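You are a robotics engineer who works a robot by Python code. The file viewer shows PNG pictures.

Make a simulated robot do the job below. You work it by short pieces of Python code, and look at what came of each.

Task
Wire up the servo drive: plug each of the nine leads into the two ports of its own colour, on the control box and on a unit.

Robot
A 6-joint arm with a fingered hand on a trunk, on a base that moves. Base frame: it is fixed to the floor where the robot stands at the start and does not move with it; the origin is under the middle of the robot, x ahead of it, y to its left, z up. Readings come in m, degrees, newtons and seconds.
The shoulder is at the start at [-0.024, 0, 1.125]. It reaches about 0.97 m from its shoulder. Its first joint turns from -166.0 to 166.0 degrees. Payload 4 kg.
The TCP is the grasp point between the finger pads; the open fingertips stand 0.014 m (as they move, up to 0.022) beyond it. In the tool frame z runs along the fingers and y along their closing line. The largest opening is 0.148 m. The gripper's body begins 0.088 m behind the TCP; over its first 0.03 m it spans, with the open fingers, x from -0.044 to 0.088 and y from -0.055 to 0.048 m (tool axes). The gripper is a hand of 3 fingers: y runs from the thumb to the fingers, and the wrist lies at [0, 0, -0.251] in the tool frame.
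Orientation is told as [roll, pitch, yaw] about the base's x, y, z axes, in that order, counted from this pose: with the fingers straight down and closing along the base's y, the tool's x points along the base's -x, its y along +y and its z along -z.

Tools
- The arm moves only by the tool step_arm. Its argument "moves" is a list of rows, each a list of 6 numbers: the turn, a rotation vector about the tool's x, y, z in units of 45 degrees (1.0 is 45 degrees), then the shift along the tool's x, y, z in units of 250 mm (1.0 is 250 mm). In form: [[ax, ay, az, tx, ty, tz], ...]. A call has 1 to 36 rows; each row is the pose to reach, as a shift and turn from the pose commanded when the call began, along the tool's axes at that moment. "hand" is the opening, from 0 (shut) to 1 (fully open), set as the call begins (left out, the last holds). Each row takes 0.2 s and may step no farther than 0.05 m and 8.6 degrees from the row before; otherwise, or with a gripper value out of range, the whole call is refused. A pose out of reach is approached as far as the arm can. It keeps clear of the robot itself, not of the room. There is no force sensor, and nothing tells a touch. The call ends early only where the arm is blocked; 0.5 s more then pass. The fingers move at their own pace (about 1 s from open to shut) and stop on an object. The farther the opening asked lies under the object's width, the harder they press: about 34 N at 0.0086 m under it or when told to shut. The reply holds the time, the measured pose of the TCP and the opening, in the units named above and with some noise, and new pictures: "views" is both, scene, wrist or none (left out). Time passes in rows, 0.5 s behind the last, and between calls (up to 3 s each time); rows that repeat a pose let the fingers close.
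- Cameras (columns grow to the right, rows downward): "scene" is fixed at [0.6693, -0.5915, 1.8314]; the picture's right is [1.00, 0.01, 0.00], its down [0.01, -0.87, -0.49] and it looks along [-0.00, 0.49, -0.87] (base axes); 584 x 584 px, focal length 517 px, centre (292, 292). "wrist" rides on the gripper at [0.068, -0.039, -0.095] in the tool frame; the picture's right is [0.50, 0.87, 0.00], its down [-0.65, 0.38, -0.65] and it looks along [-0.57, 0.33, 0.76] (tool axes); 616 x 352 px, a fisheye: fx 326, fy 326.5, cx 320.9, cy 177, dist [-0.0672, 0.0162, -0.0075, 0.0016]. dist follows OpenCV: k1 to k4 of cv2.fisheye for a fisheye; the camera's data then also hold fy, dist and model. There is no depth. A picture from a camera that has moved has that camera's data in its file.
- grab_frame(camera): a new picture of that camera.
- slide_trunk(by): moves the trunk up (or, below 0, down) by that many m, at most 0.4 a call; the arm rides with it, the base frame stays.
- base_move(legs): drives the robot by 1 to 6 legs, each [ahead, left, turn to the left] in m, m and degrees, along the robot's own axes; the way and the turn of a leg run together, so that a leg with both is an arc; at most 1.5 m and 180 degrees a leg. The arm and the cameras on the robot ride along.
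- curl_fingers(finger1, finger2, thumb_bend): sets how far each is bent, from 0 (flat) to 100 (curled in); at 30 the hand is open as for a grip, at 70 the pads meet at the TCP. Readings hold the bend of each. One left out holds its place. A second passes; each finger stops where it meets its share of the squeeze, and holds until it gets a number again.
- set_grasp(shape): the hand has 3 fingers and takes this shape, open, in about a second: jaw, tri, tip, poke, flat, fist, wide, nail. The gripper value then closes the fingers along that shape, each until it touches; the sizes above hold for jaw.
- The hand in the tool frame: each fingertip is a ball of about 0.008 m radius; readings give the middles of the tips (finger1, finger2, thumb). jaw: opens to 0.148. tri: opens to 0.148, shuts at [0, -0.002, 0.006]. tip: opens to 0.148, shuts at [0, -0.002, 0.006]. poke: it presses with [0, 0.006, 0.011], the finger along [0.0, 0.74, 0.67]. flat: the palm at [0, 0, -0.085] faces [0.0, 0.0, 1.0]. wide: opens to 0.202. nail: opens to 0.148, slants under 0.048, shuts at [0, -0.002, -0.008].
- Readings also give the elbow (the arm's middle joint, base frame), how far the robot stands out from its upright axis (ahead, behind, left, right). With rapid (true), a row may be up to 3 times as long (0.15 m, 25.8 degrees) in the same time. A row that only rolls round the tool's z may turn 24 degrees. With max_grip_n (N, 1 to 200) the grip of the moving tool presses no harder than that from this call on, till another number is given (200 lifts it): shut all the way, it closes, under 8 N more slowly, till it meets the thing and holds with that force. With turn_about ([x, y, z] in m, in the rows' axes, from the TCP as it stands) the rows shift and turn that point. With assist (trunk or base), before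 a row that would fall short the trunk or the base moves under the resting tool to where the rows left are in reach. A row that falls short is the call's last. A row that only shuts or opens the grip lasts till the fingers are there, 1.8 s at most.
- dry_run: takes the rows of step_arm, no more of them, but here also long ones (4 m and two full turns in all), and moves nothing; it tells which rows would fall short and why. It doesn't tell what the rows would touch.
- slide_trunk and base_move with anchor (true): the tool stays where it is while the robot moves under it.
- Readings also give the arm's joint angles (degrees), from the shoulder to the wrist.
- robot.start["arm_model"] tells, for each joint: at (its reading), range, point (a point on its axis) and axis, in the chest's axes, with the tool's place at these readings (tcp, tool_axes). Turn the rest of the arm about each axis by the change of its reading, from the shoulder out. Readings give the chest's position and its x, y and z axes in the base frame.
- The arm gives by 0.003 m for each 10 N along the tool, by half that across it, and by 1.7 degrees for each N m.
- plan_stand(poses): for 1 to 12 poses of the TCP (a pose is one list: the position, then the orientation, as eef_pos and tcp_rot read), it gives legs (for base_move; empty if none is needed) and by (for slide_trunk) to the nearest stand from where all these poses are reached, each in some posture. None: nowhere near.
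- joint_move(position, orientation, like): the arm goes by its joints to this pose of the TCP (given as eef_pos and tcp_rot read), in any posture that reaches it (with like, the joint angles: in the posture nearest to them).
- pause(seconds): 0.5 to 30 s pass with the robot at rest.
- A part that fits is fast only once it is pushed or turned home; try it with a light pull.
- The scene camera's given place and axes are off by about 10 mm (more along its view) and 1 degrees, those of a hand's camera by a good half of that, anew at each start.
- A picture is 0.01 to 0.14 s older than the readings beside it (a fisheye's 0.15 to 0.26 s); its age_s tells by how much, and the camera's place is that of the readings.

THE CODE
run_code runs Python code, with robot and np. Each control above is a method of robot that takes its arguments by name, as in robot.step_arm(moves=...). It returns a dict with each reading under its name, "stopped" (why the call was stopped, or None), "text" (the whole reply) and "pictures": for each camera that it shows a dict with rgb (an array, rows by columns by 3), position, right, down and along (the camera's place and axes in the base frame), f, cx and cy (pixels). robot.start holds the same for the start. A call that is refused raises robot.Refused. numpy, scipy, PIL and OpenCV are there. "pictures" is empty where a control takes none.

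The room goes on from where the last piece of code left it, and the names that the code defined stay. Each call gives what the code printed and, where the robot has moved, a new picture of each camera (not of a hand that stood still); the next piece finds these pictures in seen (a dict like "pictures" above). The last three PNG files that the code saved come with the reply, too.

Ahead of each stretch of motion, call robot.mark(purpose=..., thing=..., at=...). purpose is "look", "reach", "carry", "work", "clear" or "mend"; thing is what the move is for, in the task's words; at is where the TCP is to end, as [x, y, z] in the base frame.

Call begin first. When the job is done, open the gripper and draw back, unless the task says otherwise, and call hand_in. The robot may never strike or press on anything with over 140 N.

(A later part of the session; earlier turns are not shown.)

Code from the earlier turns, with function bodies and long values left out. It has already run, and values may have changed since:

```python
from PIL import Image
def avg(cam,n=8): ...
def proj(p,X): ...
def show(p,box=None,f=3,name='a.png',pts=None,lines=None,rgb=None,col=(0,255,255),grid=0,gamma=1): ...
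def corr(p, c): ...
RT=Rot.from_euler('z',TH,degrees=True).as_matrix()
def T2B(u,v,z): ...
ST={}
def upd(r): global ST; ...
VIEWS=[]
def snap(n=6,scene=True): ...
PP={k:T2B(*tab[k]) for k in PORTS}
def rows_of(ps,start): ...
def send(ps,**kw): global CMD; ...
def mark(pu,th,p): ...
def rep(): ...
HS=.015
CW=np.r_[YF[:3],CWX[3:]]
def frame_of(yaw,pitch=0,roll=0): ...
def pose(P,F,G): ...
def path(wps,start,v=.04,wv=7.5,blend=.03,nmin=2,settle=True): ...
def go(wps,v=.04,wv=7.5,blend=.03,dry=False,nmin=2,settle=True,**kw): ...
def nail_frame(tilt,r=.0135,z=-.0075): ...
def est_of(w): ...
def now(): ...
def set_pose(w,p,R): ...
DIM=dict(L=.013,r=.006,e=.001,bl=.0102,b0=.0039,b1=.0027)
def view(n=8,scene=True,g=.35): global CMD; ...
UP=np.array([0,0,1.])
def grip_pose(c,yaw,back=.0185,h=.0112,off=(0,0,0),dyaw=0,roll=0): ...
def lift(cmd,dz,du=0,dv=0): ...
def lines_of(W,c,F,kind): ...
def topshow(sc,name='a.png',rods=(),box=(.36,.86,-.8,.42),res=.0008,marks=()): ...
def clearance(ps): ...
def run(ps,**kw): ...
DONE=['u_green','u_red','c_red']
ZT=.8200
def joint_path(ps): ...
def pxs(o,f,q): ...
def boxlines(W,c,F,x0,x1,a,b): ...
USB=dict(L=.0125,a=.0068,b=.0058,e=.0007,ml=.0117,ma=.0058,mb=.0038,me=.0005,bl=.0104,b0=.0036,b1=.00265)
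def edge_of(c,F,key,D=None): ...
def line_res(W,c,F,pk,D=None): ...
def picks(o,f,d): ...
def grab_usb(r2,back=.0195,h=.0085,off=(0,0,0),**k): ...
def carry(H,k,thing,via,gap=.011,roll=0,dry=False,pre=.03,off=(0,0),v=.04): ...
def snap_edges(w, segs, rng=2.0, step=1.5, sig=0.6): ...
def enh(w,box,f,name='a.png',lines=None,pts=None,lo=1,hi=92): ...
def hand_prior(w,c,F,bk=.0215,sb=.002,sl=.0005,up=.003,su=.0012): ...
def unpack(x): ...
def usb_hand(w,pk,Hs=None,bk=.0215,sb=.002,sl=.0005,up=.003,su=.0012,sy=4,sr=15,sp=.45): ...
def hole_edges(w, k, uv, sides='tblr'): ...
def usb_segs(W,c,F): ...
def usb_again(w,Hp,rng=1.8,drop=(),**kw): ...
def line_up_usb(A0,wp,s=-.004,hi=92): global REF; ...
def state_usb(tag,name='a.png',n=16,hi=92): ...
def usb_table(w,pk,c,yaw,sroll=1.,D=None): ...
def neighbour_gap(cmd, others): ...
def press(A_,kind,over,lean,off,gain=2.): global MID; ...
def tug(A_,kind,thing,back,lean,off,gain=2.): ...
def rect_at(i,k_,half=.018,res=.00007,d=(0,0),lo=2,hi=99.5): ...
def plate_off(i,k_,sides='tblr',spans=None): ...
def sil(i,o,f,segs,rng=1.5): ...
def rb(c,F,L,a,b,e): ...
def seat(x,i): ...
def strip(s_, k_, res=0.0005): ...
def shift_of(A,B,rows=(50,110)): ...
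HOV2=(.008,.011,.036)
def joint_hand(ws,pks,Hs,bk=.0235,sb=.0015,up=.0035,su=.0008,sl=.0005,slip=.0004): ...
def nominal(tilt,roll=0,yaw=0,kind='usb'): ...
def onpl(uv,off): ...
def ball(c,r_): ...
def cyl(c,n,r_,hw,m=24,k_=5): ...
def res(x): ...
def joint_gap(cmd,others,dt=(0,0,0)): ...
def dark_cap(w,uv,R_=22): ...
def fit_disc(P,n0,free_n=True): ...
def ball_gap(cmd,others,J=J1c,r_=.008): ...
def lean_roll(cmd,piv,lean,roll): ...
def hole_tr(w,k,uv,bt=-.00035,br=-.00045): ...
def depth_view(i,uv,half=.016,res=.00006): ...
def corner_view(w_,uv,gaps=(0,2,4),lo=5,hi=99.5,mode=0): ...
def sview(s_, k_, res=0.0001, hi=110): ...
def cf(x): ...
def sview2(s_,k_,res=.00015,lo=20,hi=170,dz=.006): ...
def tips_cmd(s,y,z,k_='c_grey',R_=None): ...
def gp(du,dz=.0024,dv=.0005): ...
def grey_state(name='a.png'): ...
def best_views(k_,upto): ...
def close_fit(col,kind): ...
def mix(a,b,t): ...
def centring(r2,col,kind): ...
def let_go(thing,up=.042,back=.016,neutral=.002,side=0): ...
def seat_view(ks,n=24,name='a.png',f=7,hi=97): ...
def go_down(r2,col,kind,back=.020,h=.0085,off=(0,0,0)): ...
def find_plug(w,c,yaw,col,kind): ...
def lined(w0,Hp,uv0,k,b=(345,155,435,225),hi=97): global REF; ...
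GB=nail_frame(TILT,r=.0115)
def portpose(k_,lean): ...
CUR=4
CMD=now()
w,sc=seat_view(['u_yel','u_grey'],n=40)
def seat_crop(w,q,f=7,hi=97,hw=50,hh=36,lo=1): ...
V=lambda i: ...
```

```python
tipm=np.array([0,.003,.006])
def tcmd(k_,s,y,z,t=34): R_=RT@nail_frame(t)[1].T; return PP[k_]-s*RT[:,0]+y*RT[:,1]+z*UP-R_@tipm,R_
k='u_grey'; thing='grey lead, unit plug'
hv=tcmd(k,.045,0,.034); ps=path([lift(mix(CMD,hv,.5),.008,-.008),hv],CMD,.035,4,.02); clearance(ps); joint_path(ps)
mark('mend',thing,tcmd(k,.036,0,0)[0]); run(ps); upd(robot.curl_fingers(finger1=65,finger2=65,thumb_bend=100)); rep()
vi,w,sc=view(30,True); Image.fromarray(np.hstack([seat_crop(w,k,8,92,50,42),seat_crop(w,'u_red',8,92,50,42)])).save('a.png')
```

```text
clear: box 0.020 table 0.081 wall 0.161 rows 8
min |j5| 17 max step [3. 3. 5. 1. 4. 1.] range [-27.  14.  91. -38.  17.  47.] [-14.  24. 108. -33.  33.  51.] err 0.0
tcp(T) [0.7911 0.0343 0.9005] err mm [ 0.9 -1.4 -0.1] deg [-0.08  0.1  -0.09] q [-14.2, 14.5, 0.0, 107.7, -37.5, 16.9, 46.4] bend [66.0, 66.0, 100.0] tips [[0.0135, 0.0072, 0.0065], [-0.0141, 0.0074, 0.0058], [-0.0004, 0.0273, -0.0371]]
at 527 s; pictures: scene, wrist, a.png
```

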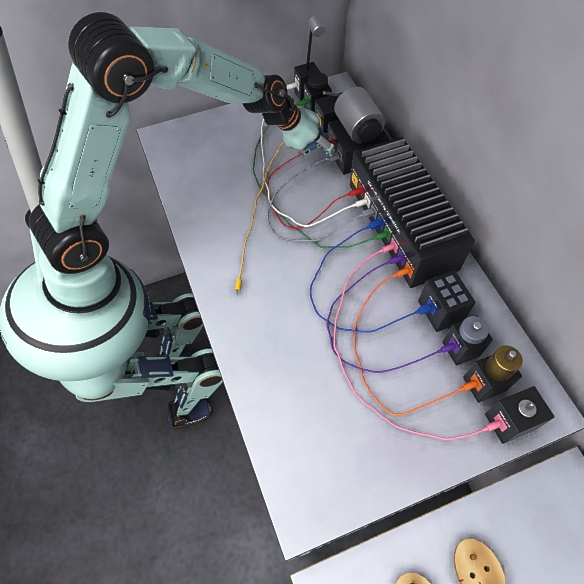

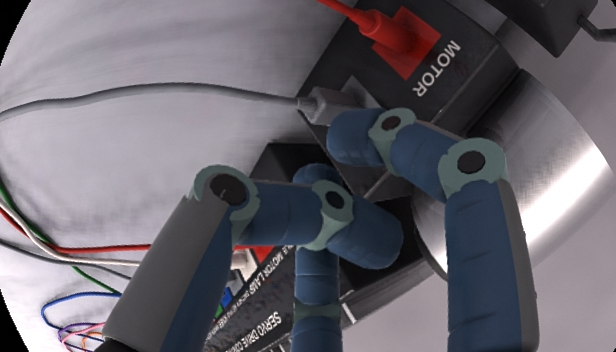

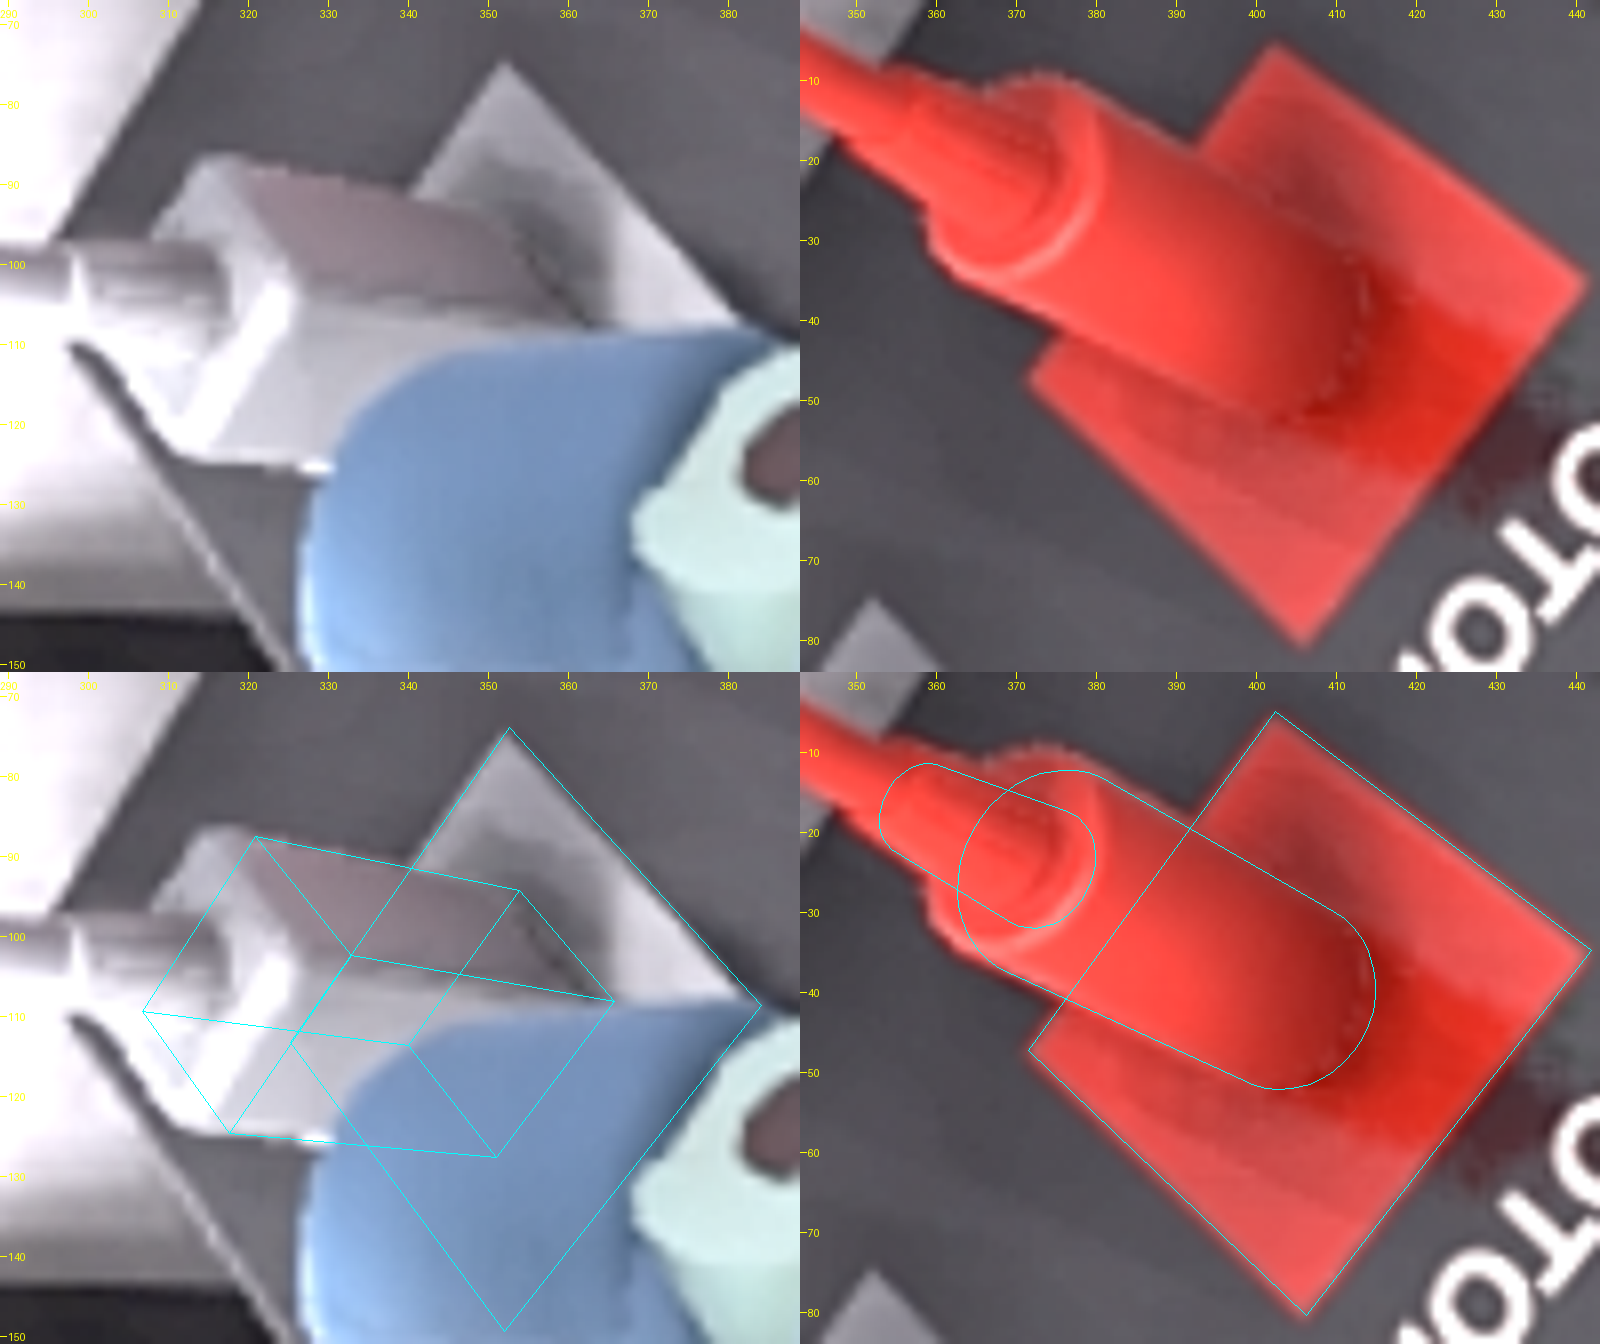

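```python
import inspect
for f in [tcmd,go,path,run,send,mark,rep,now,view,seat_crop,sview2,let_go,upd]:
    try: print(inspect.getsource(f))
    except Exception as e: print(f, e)
print(k,thing,CUR,DONE)
```

```text
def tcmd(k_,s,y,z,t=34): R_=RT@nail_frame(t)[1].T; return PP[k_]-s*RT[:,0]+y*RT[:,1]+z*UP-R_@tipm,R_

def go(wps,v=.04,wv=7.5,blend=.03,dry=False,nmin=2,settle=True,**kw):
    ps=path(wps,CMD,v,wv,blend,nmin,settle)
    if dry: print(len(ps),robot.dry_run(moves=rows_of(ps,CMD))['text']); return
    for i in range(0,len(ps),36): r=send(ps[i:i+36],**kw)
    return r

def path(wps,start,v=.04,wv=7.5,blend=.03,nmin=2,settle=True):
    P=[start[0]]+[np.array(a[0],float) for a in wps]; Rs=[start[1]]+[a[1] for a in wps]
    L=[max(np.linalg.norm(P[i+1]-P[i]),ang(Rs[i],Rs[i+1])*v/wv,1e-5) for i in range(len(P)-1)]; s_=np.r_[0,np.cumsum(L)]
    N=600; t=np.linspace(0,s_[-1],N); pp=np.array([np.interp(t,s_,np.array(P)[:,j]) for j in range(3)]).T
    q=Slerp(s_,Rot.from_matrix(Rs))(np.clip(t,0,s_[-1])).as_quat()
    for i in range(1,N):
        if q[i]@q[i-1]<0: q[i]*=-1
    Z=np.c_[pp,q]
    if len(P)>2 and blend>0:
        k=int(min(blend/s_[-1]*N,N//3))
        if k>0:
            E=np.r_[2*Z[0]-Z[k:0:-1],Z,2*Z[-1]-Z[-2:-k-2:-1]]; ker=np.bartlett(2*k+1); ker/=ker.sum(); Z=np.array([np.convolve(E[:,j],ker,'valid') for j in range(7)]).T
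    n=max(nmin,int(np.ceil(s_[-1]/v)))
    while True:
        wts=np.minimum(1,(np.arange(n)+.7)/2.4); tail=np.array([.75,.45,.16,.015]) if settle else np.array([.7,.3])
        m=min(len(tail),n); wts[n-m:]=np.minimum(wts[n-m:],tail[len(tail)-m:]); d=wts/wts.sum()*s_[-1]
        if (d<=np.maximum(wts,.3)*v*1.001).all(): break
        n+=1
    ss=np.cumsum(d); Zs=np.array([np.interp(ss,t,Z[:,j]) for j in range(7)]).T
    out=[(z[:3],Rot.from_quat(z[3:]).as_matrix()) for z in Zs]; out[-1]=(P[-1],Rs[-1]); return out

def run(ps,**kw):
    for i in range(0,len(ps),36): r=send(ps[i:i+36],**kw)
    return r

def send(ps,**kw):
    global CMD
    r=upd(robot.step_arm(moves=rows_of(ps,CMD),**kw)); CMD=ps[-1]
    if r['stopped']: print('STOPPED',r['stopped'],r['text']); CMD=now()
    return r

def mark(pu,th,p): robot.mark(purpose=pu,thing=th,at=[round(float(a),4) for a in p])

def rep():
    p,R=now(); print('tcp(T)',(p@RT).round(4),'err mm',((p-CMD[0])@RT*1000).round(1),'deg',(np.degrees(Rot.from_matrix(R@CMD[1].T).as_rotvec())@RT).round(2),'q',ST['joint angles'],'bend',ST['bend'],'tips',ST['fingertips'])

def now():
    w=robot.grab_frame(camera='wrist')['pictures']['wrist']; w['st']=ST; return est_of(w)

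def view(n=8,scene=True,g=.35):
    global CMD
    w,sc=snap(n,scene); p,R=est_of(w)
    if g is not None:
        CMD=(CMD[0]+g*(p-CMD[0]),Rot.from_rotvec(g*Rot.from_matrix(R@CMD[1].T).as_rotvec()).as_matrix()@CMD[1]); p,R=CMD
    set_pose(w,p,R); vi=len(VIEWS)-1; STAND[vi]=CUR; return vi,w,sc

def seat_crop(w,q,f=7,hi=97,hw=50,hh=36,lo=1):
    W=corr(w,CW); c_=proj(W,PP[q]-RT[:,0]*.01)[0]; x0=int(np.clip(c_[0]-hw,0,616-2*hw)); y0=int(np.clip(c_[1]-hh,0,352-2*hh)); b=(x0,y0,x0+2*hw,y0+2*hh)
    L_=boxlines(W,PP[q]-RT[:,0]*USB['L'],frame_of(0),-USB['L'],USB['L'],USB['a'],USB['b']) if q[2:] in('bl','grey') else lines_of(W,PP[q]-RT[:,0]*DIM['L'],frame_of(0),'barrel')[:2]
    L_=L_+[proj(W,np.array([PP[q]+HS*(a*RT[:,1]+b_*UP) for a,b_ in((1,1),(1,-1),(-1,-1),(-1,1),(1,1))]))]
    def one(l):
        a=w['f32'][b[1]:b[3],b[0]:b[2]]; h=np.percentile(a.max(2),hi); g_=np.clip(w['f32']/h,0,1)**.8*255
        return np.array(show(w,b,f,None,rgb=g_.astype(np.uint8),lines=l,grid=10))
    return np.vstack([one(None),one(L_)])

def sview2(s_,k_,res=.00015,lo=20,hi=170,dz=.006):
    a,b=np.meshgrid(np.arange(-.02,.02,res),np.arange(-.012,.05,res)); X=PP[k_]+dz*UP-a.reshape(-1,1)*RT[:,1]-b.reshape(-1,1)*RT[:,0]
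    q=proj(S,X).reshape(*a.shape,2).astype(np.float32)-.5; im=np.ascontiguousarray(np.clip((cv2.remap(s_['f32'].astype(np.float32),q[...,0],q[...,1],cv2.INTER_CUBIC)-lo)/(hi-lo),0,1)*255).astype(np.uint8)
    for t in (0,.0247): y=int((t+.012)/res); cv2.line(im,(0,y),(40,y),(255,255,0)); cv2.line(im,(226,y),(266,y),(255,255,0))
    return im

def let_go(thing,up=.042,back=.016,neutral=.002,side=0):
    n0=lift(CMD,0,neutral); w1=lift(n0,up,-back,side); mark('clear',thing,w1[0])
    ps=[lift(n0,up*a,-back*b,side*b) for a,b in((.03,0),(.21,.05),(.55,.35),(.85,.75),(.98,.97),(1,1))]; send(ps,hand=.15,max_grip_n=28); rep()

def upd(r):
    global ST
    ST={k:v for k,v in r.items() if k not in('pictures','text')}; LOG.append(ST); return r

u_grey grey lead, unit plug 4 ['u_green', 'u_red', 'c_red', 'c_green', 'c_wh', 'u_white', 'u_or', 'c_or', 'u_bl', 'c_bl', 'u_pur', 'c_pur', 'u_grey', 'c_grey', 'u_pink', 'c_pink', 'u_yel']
at 527 s; pictures: none, as the robot has not moved
```

```python
vi,w,sc=view(16)
im=seat_crop(w,'u_grey')
Image.fromarray(im).save('a.png')
Image.fromarray(enh(w) if not hasattr(enh(w),'save') else np.array(enh(w))).save('b.png')
rep()
print((CMD[0]-tcmd('u_grey',.045,0,.034)[0])@RT*1000)
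```

```text
Traceback (most recent call last):
  File "code375", line 4, in <module>
    Image.fromarray(enh(w) if not hasattr(enh(w),'save') else np.array(enh(w))).save('b.png')
                                          ~~~^^^
TypeError: enh() missing 2 required positional arguments: 'box' and 'f'
at 527 s; pictures: a.png
```

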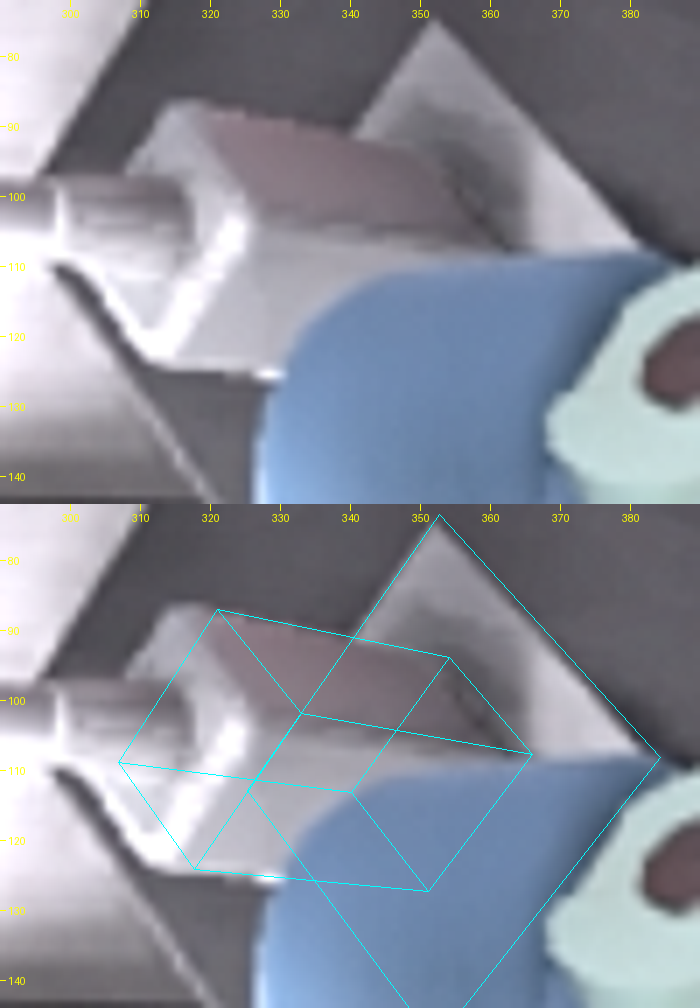

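```python
tg=tcmd('u_grey',.0395,0,-.0007)
mark('mend',thing,tg[0])
go([tg],v=.012,nmin=4)
vi,w,sc=view(12)
rep()
Image.fromarray(seat_crop(w,'u_grey',f=6,hw=70,hh=45)).save('a.png')
```

```text
tcp(T) [0.7957 0.0352 0.8654] err mm [-0.1 -0.3 -0.3] deg [-0.09  0.06 -0.07] q [-13.9, 18.4, 0.0, 108.1, -48.0, 13.5, 57.0] bend [65.0, 65.0, 100.0] tips [[0.0148, 0.0092, 0.006], [-0.0148, 0.0092, 0.0058], [0.0005, 0.0277, -0.0382]]
at 528 s; pictures: scene, wrist, a.png
```

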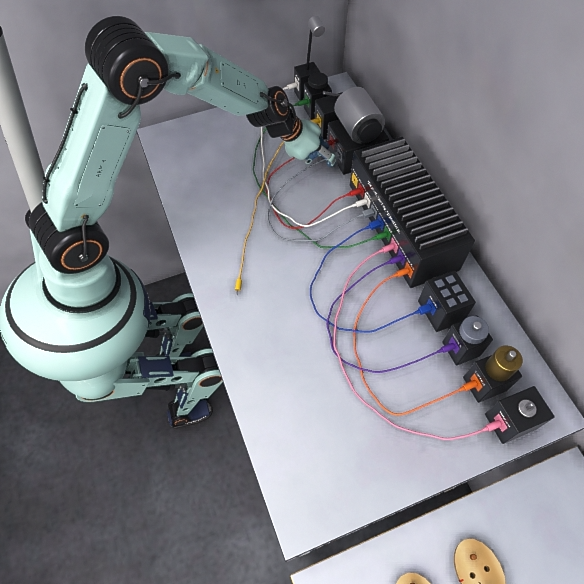

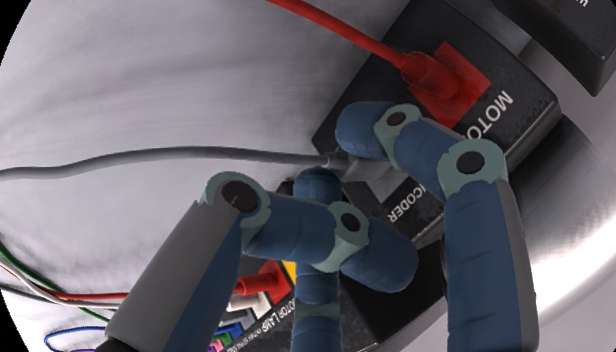

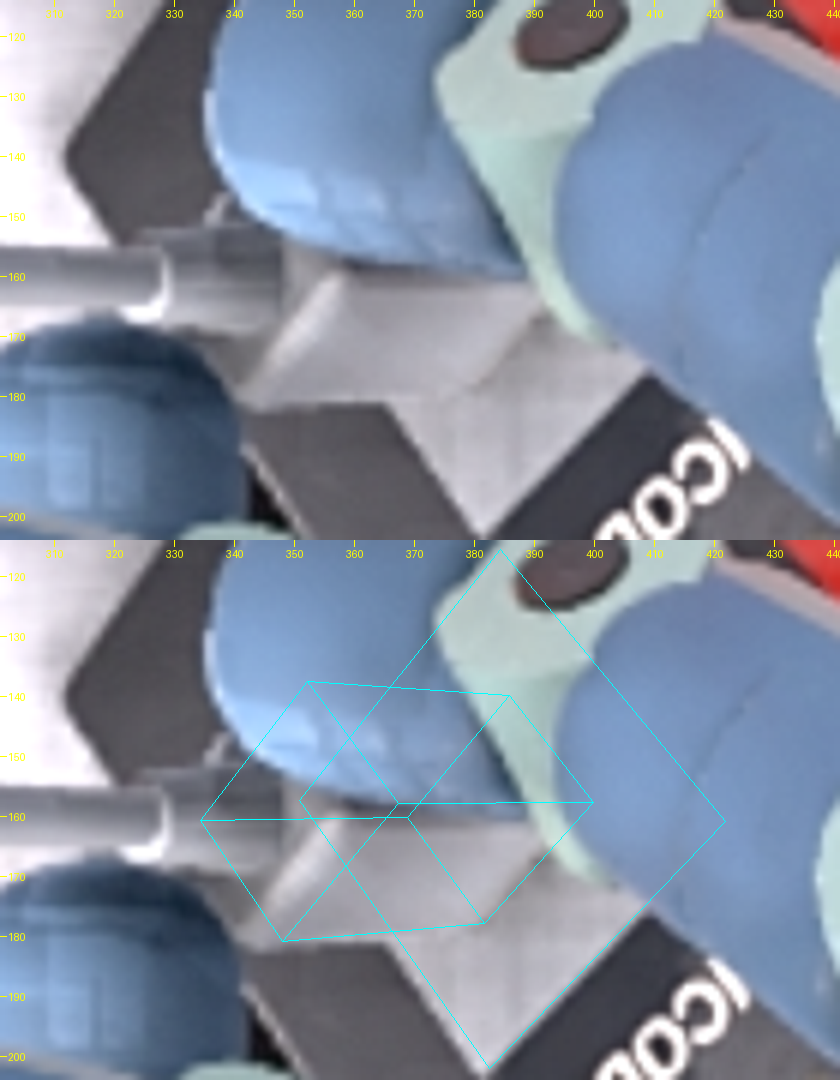

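```python
upd(robot.curl_fingers(finger1=71,finger2=71))
vi,w,sc=view(12)
rep()
def tipS(k_):
    p,R=now(); t=np.array(ST['fingertips'][:2]); X=(p+t@R.T-PP[k_])@RT*1000; print('tips s,y,z',np.c_[-X[:,0],X[:,1],X[:,2]].round(1).tolist())
tipS(k)
Image.fromarray(seat_crop(w,'u_grey',f=6,hw=70,hh=45)).save('a.png')
```

```text
tcp(T) [0.7967 0.0349 0.8653] err mm [ 0.6 -0.4 -0.3] deg [-0.06  0.03 -0.05] q [-13.9, 18.5, 0.0, 108.0, -48.1, 13.5, 57.1] bend [70.0, 70.0, 100.0] tips [[0.0079, 0.003, 0.0067], [-0.0075, 0.0032, 0.0061], [-0.0006, 0.0287, -0.0401]]
tips s,y,z [[38.1, 7.1, -1.9], [38.3, -8.3, -1.3]]
at 530 s; pictures: scene, wrist, a.png
```

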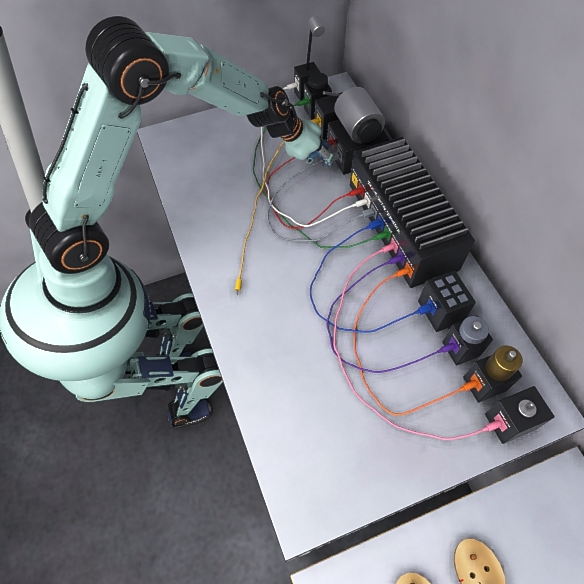

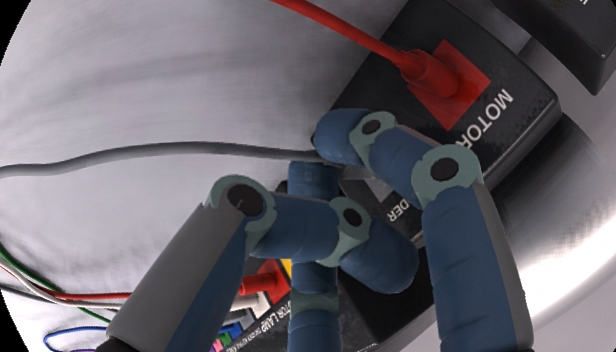

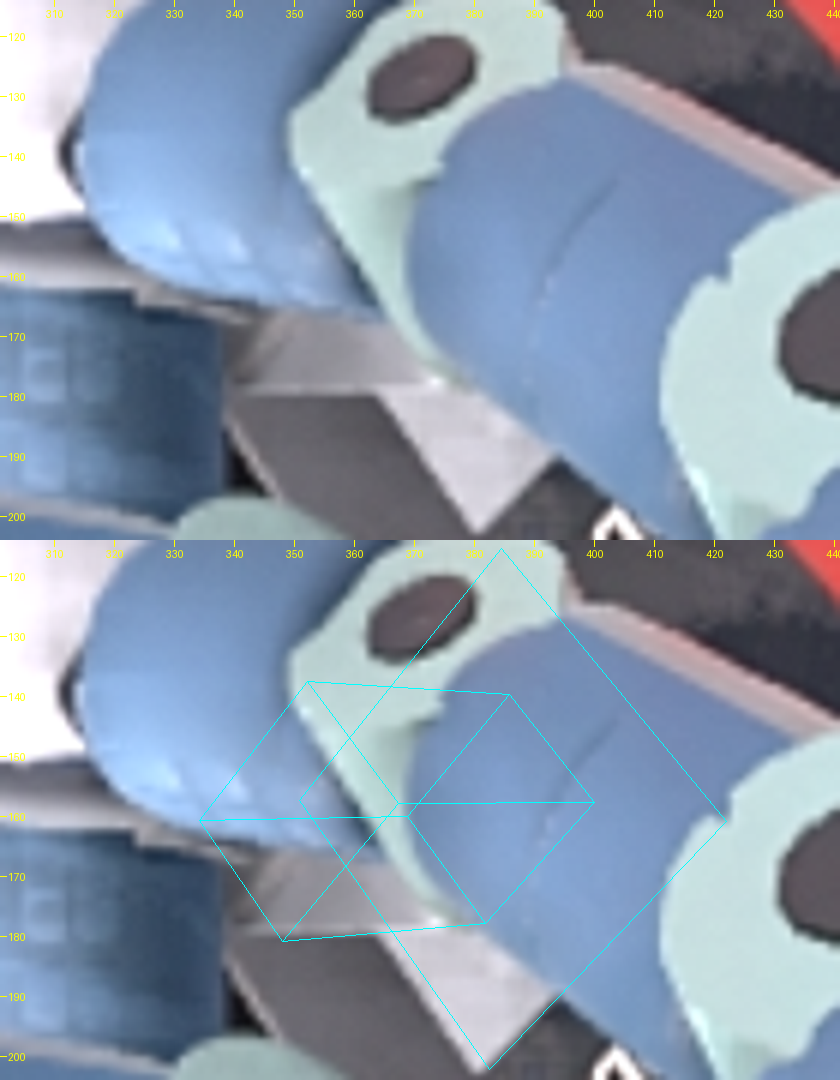

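```python
tg=tcmd('u_grey',.0280,0,.0008)
mark('mend',thing,tg[0])
go([tg],v=.004,nmin=5)
w,sc=snap(12,True); p,R=est_of(w); set_pose(w,p,R)
rep(); tipS(k)
Image.fromarray(seat_crop(w,'u_grey',f=6,hw=70,hh=45)).save('a.png')
```

```text
tcp(T) [0.8019 0.0364 0.867 ] err mm [-5.4  0.8 -0.4] deg [-0.01  0.2  -0.19] q [-13.8, 19.1, 0.0, 106.6, -45.0, 14.0, 54.1] bend [70.0, 70.0, 100.0] tips [[0.0082, 0.002, 0.006], [-0.0093, 0.0014, 0.0064], [0.0002, 0.0281, -0.0379]]
tips s,y,z [[34.2, 8.9, -0.2], [34.5, -8.6, -0.9]]
at 531 s; pictures: scene, wrist, a.png
```

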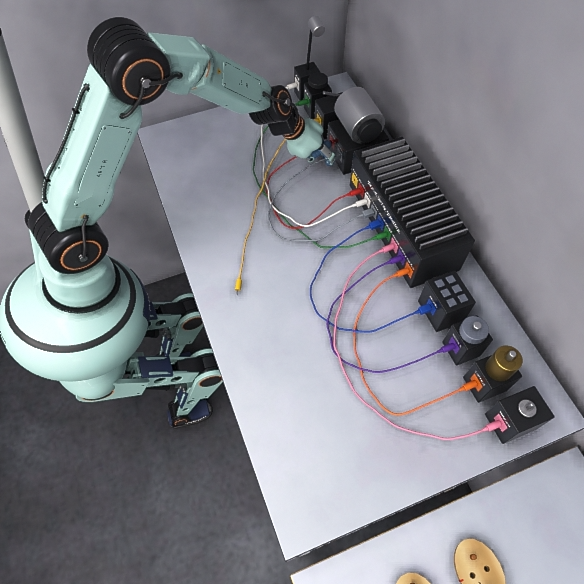

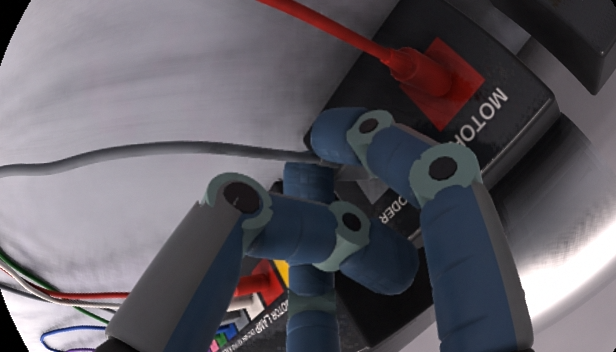

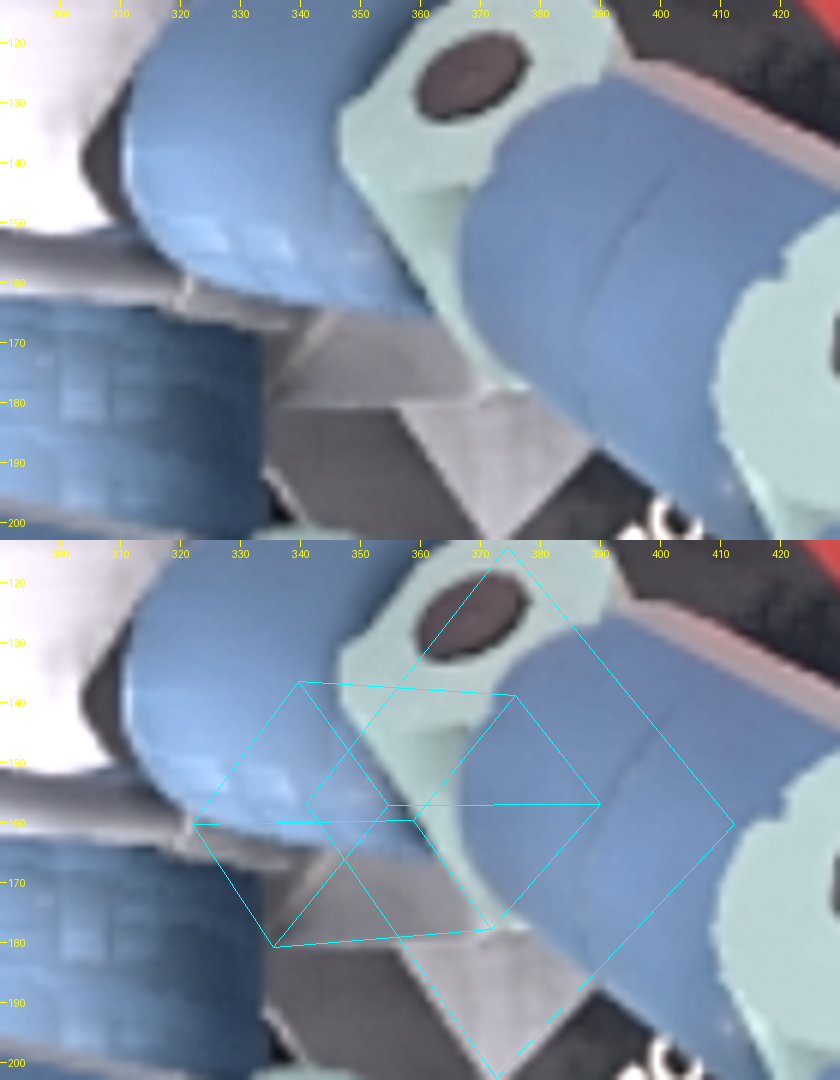

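```python
tg=tcmd('u_grey',.0370,0,.0002)
mark('work',thing,tg[0])
go([tg],v=.005,nmin=4)
w,sc=snap(12,True); p,R=est_of(w); set_pose(w,p,R)
rep(); tipS(k)
Image.fromarray(seat_crop(w,'u_grey',f=6,hw=70,hh=45)).save('a.png')
```

```text
tcp(T) [0.796  0.0359 0.8656] err mm [-2.2  0.2 -1.2] deg [ 0.01 -0.02 -0.26] q [-13.9, 18.4, 0.0, 108.1, -48.2, 13.4, 57.5] bend [68.0, 68.0, 100.0] tips [[0.0081, 0.0071, 0.0067], [-0.0086, 0.0063, 0.0074], [0.0002, 0.0281, -0.0379]]
tips s,y,z [[35.4, 8.2, 0.7], [35.7, -8.5, -0.3]]
at 532 s; pictures: scene, wrist, a.png
```

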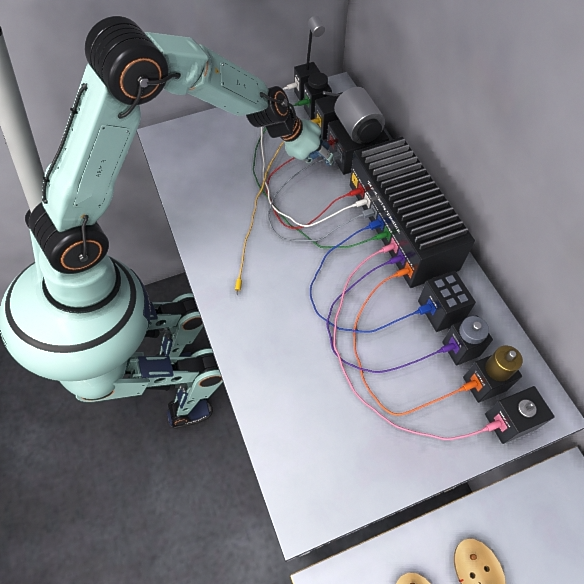

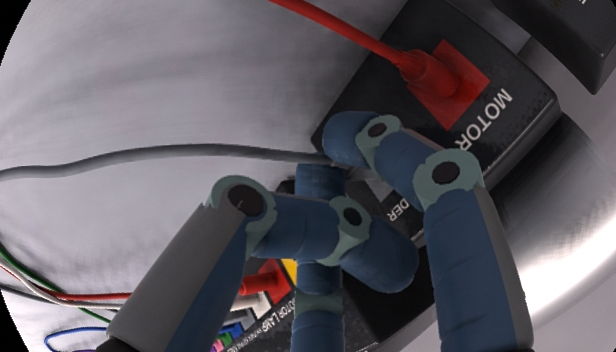

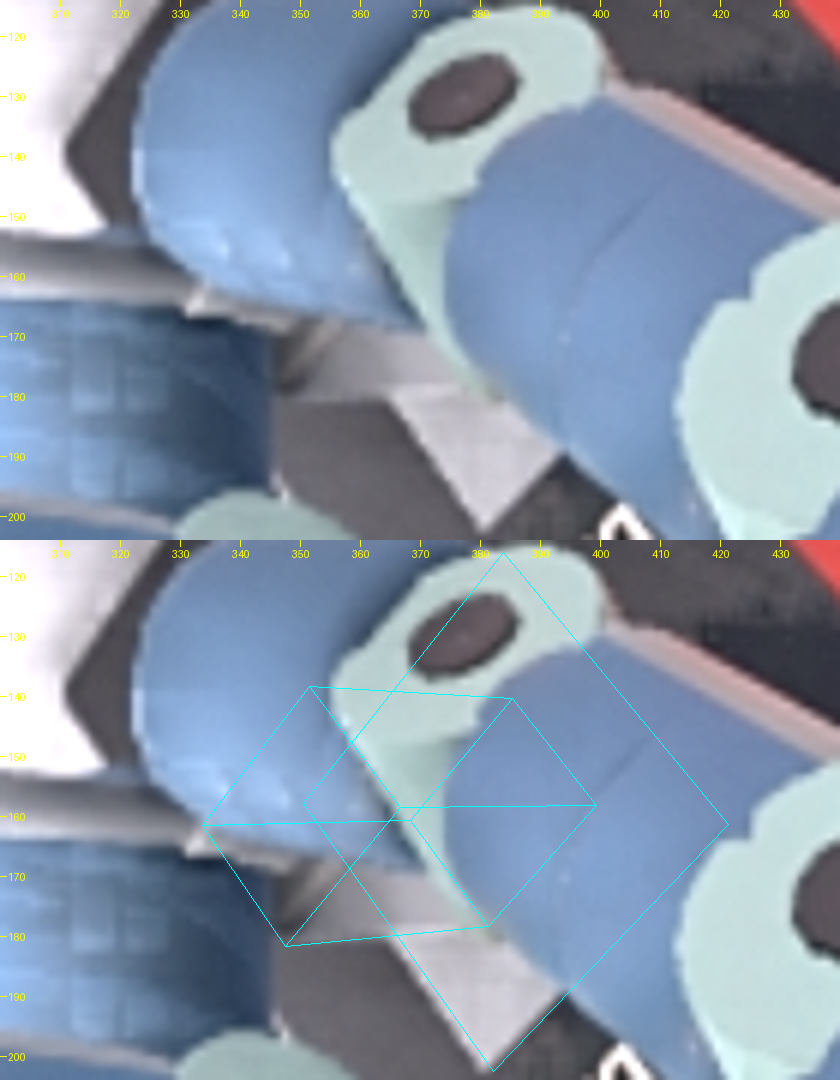

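```python
tg=lift(CMD,.040,-.008)
mark('clear',thing,tg[0])
upd(robot.curl_fingers(finger1=64,finger2=64))
go([lift(CMD,.012,-.001),tg],v=.016,nmin=4,blend=.008)
vi,w,sc=view(16)
rep()
Image.fromarray(seat_crop(w,'u_grey')).save('a.png')
Image.fromarray(np.hstack([sview2(sc,q) for q in('u_grey','c_grey','c_bl','u_bl')])).save('b.png')
```

```text
tcp(T) [0.7898 0.0359 0.9073] err mm [-0.3  0.1  0.3] deg [ 0.06 -0.12 -0.08] q [-14.4, 13.7, 0.0, 107.8, -37.0, 17.1, 46.1] bend [64.0, 64.0, 100.0] tips [[0.0163, 0.0101, 0.0055], [-0.0163, 0.0101, 0.0065], [-0.0005, 0.0291, -0.0379]]
at 535 s; pictures: scene, wrist, a.png, b.png
```

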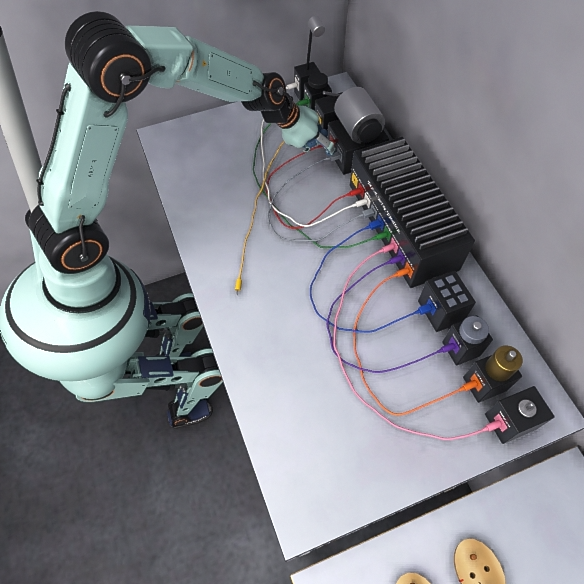

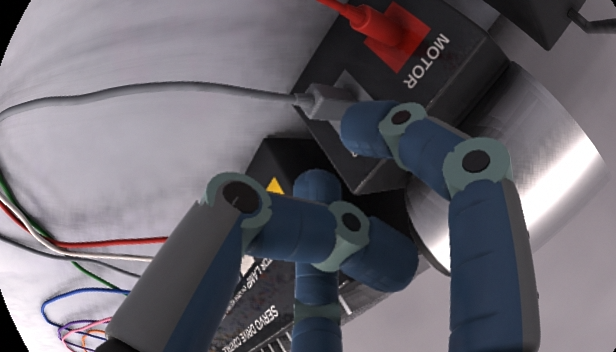

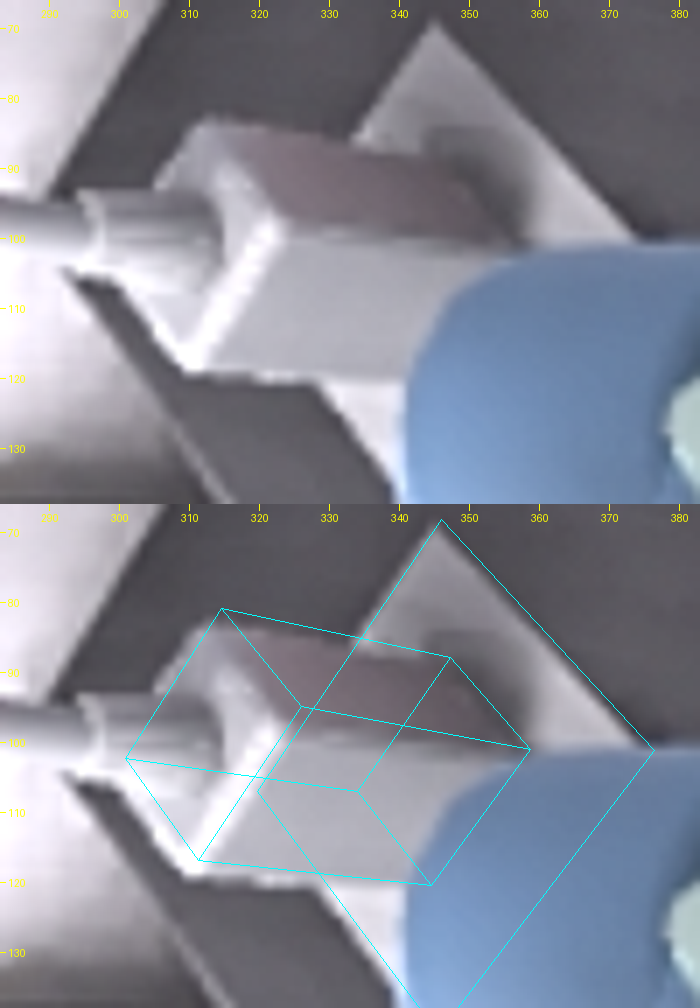

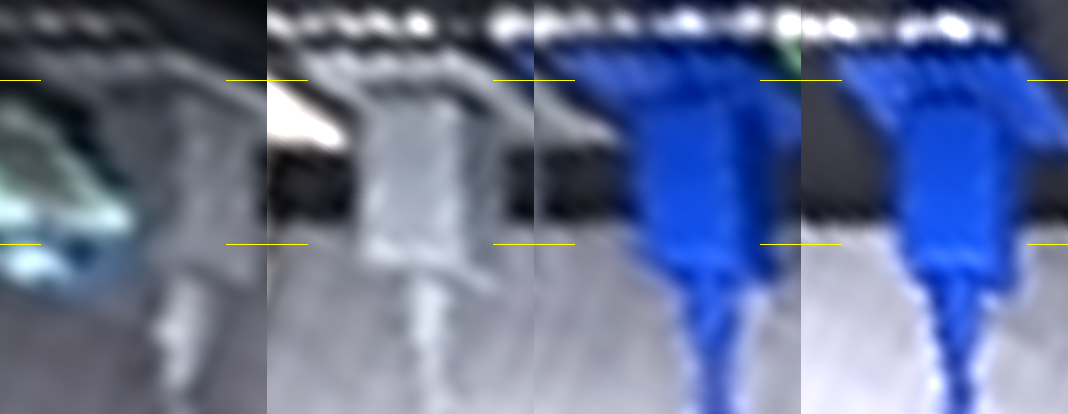

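```python
topshow(sc,box=(.36,.86,-.35,.42),res=.0007)
print({q:(PP[q]@RT).round(4).tolist() for q in PP})
```

```text
{'u_pink': [0.8411, -0.7001, 0.8633], 'u_or': [0.8411, -0.6149, 0.8633], 'u_pur': [0.8411, -0.5298, 0.8633], 'u_bl': [0.8411, -0.4344, 0.8633], 'c_or': [0.8411, -0.3351, 0.8633], 'c_pur': [0.8411, -0.2998, 0.8633], 'c_pink': [0.8411, -0.2649, 0.8633], 'c_green': [0.8411, -0.2301, 0.8633], 'c_bl': [0.8411, -0.195, 0.8633], 'c_grey': [0.8411, -0.1601, 0.8633], 'c_wh': [0.8411, -0.1251, 0.8633], 'c_red': [0.8411, -0.09, 0.8633], 'c_yel': [0.8411, -0.055, 0.8633], 'u_grey': [0.8411, 0.0357, 0.8633], 'u_red': [0.8411, 0.0836, 0.8633], 'u_yel': [0.8411, 0.1697, 0.8633], 'u_green': [0.8411, 0.2497, 0.8633], 'u_white': [0.8411, 0.325, 0.8633]}
at 535 s; pictures: a.png
```

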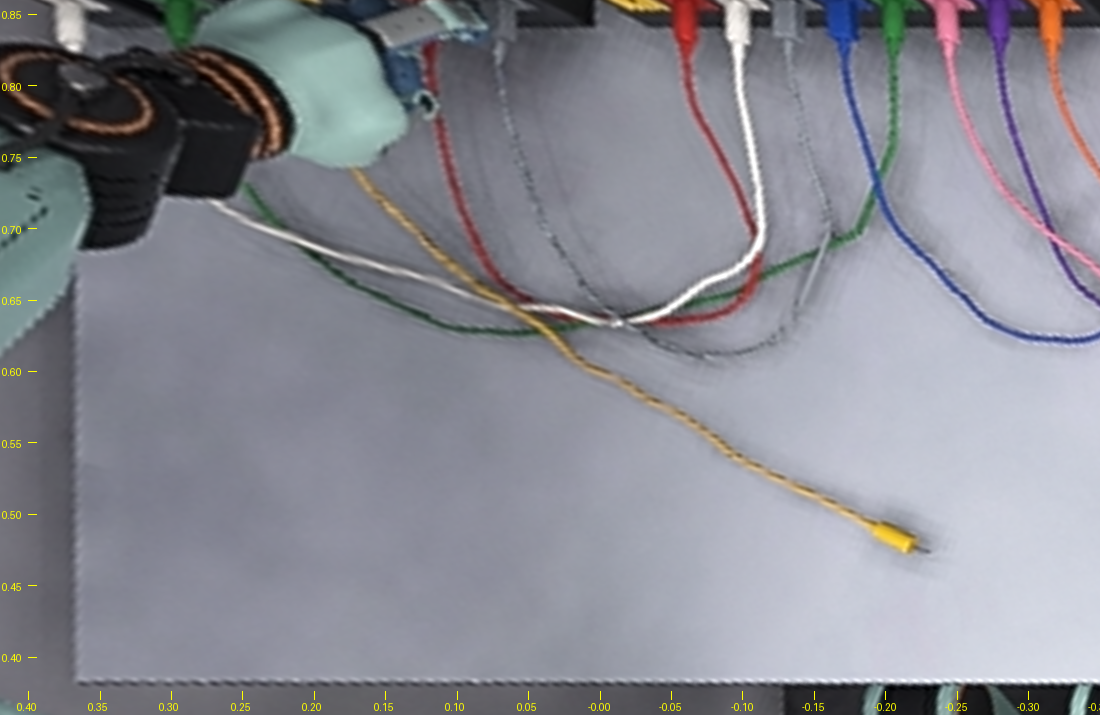

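```python
col='yel'; kind='jack'; thing='yellow lead, control box plug'; k='c_yel'
c=T2B(.4836,-.2062,ZT+.0063); yaw=-113
hv=grip_pose(c,yaw,off=HOV2,back=.0195,h=.0089)
via=[pose(T2B(.74,0.02,.955),frame_of(-12),GB),pose(T2B(.6,-.1,.955),frame_of(-70),GB)]
ps=path(via+[lift(hv,.028),hv],CMD,.045,7.5,.03)
o=joint_path(ps+[grip_pose(c,yaw,back=.018,h=.0095)]); clearance(ps); print(o[::3].round(0)); print(o[-2:].round(0))
print(robot.dry_run(moves=rows_of(ps+[grip_pose(c,yaw,back=.018,h=.0095)],CMD))['text'][:500])
```

```text
min |j5| 20 max step [ 4.  4.  3.  5.  9. 10.] range [-16.  -4. 106. -35.  20.  43.] [  6.  13. 135. -25.  53. 138.] err 0.0
clear: box 0.042 table 0.038 wall 0.283 rows 20
[[-15.  13. 107. -33.  20.  44.   0.]
 [-16.   6. 108. -27.  38.  53.   0.]
 [-16.   1. 115. -34.  44.  79.   0.]
 [-13.  -3. 120. -34.  51.  98.   0.]
 [ -7.  -3. 125. -33.  53. 114.   0.]
 [  3.  -2. 130. -30.  51. 126.   0.]
 [  6.   2. 132. -31.  46. 131.   0.]]
[[  6.   2. 132. -31.  46. 132.   0.]
 [  4.   7. 135. -35.  41. 138.   0.]]
every row is in reach
fingertips at the last pose, as now bent (base frame): [[0.542, 0.0, 0.818], [0.51, 0.001, 0.818], [0.526, 0.001, 0.866]]
at 535 s; pictures: scene, wrist
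```

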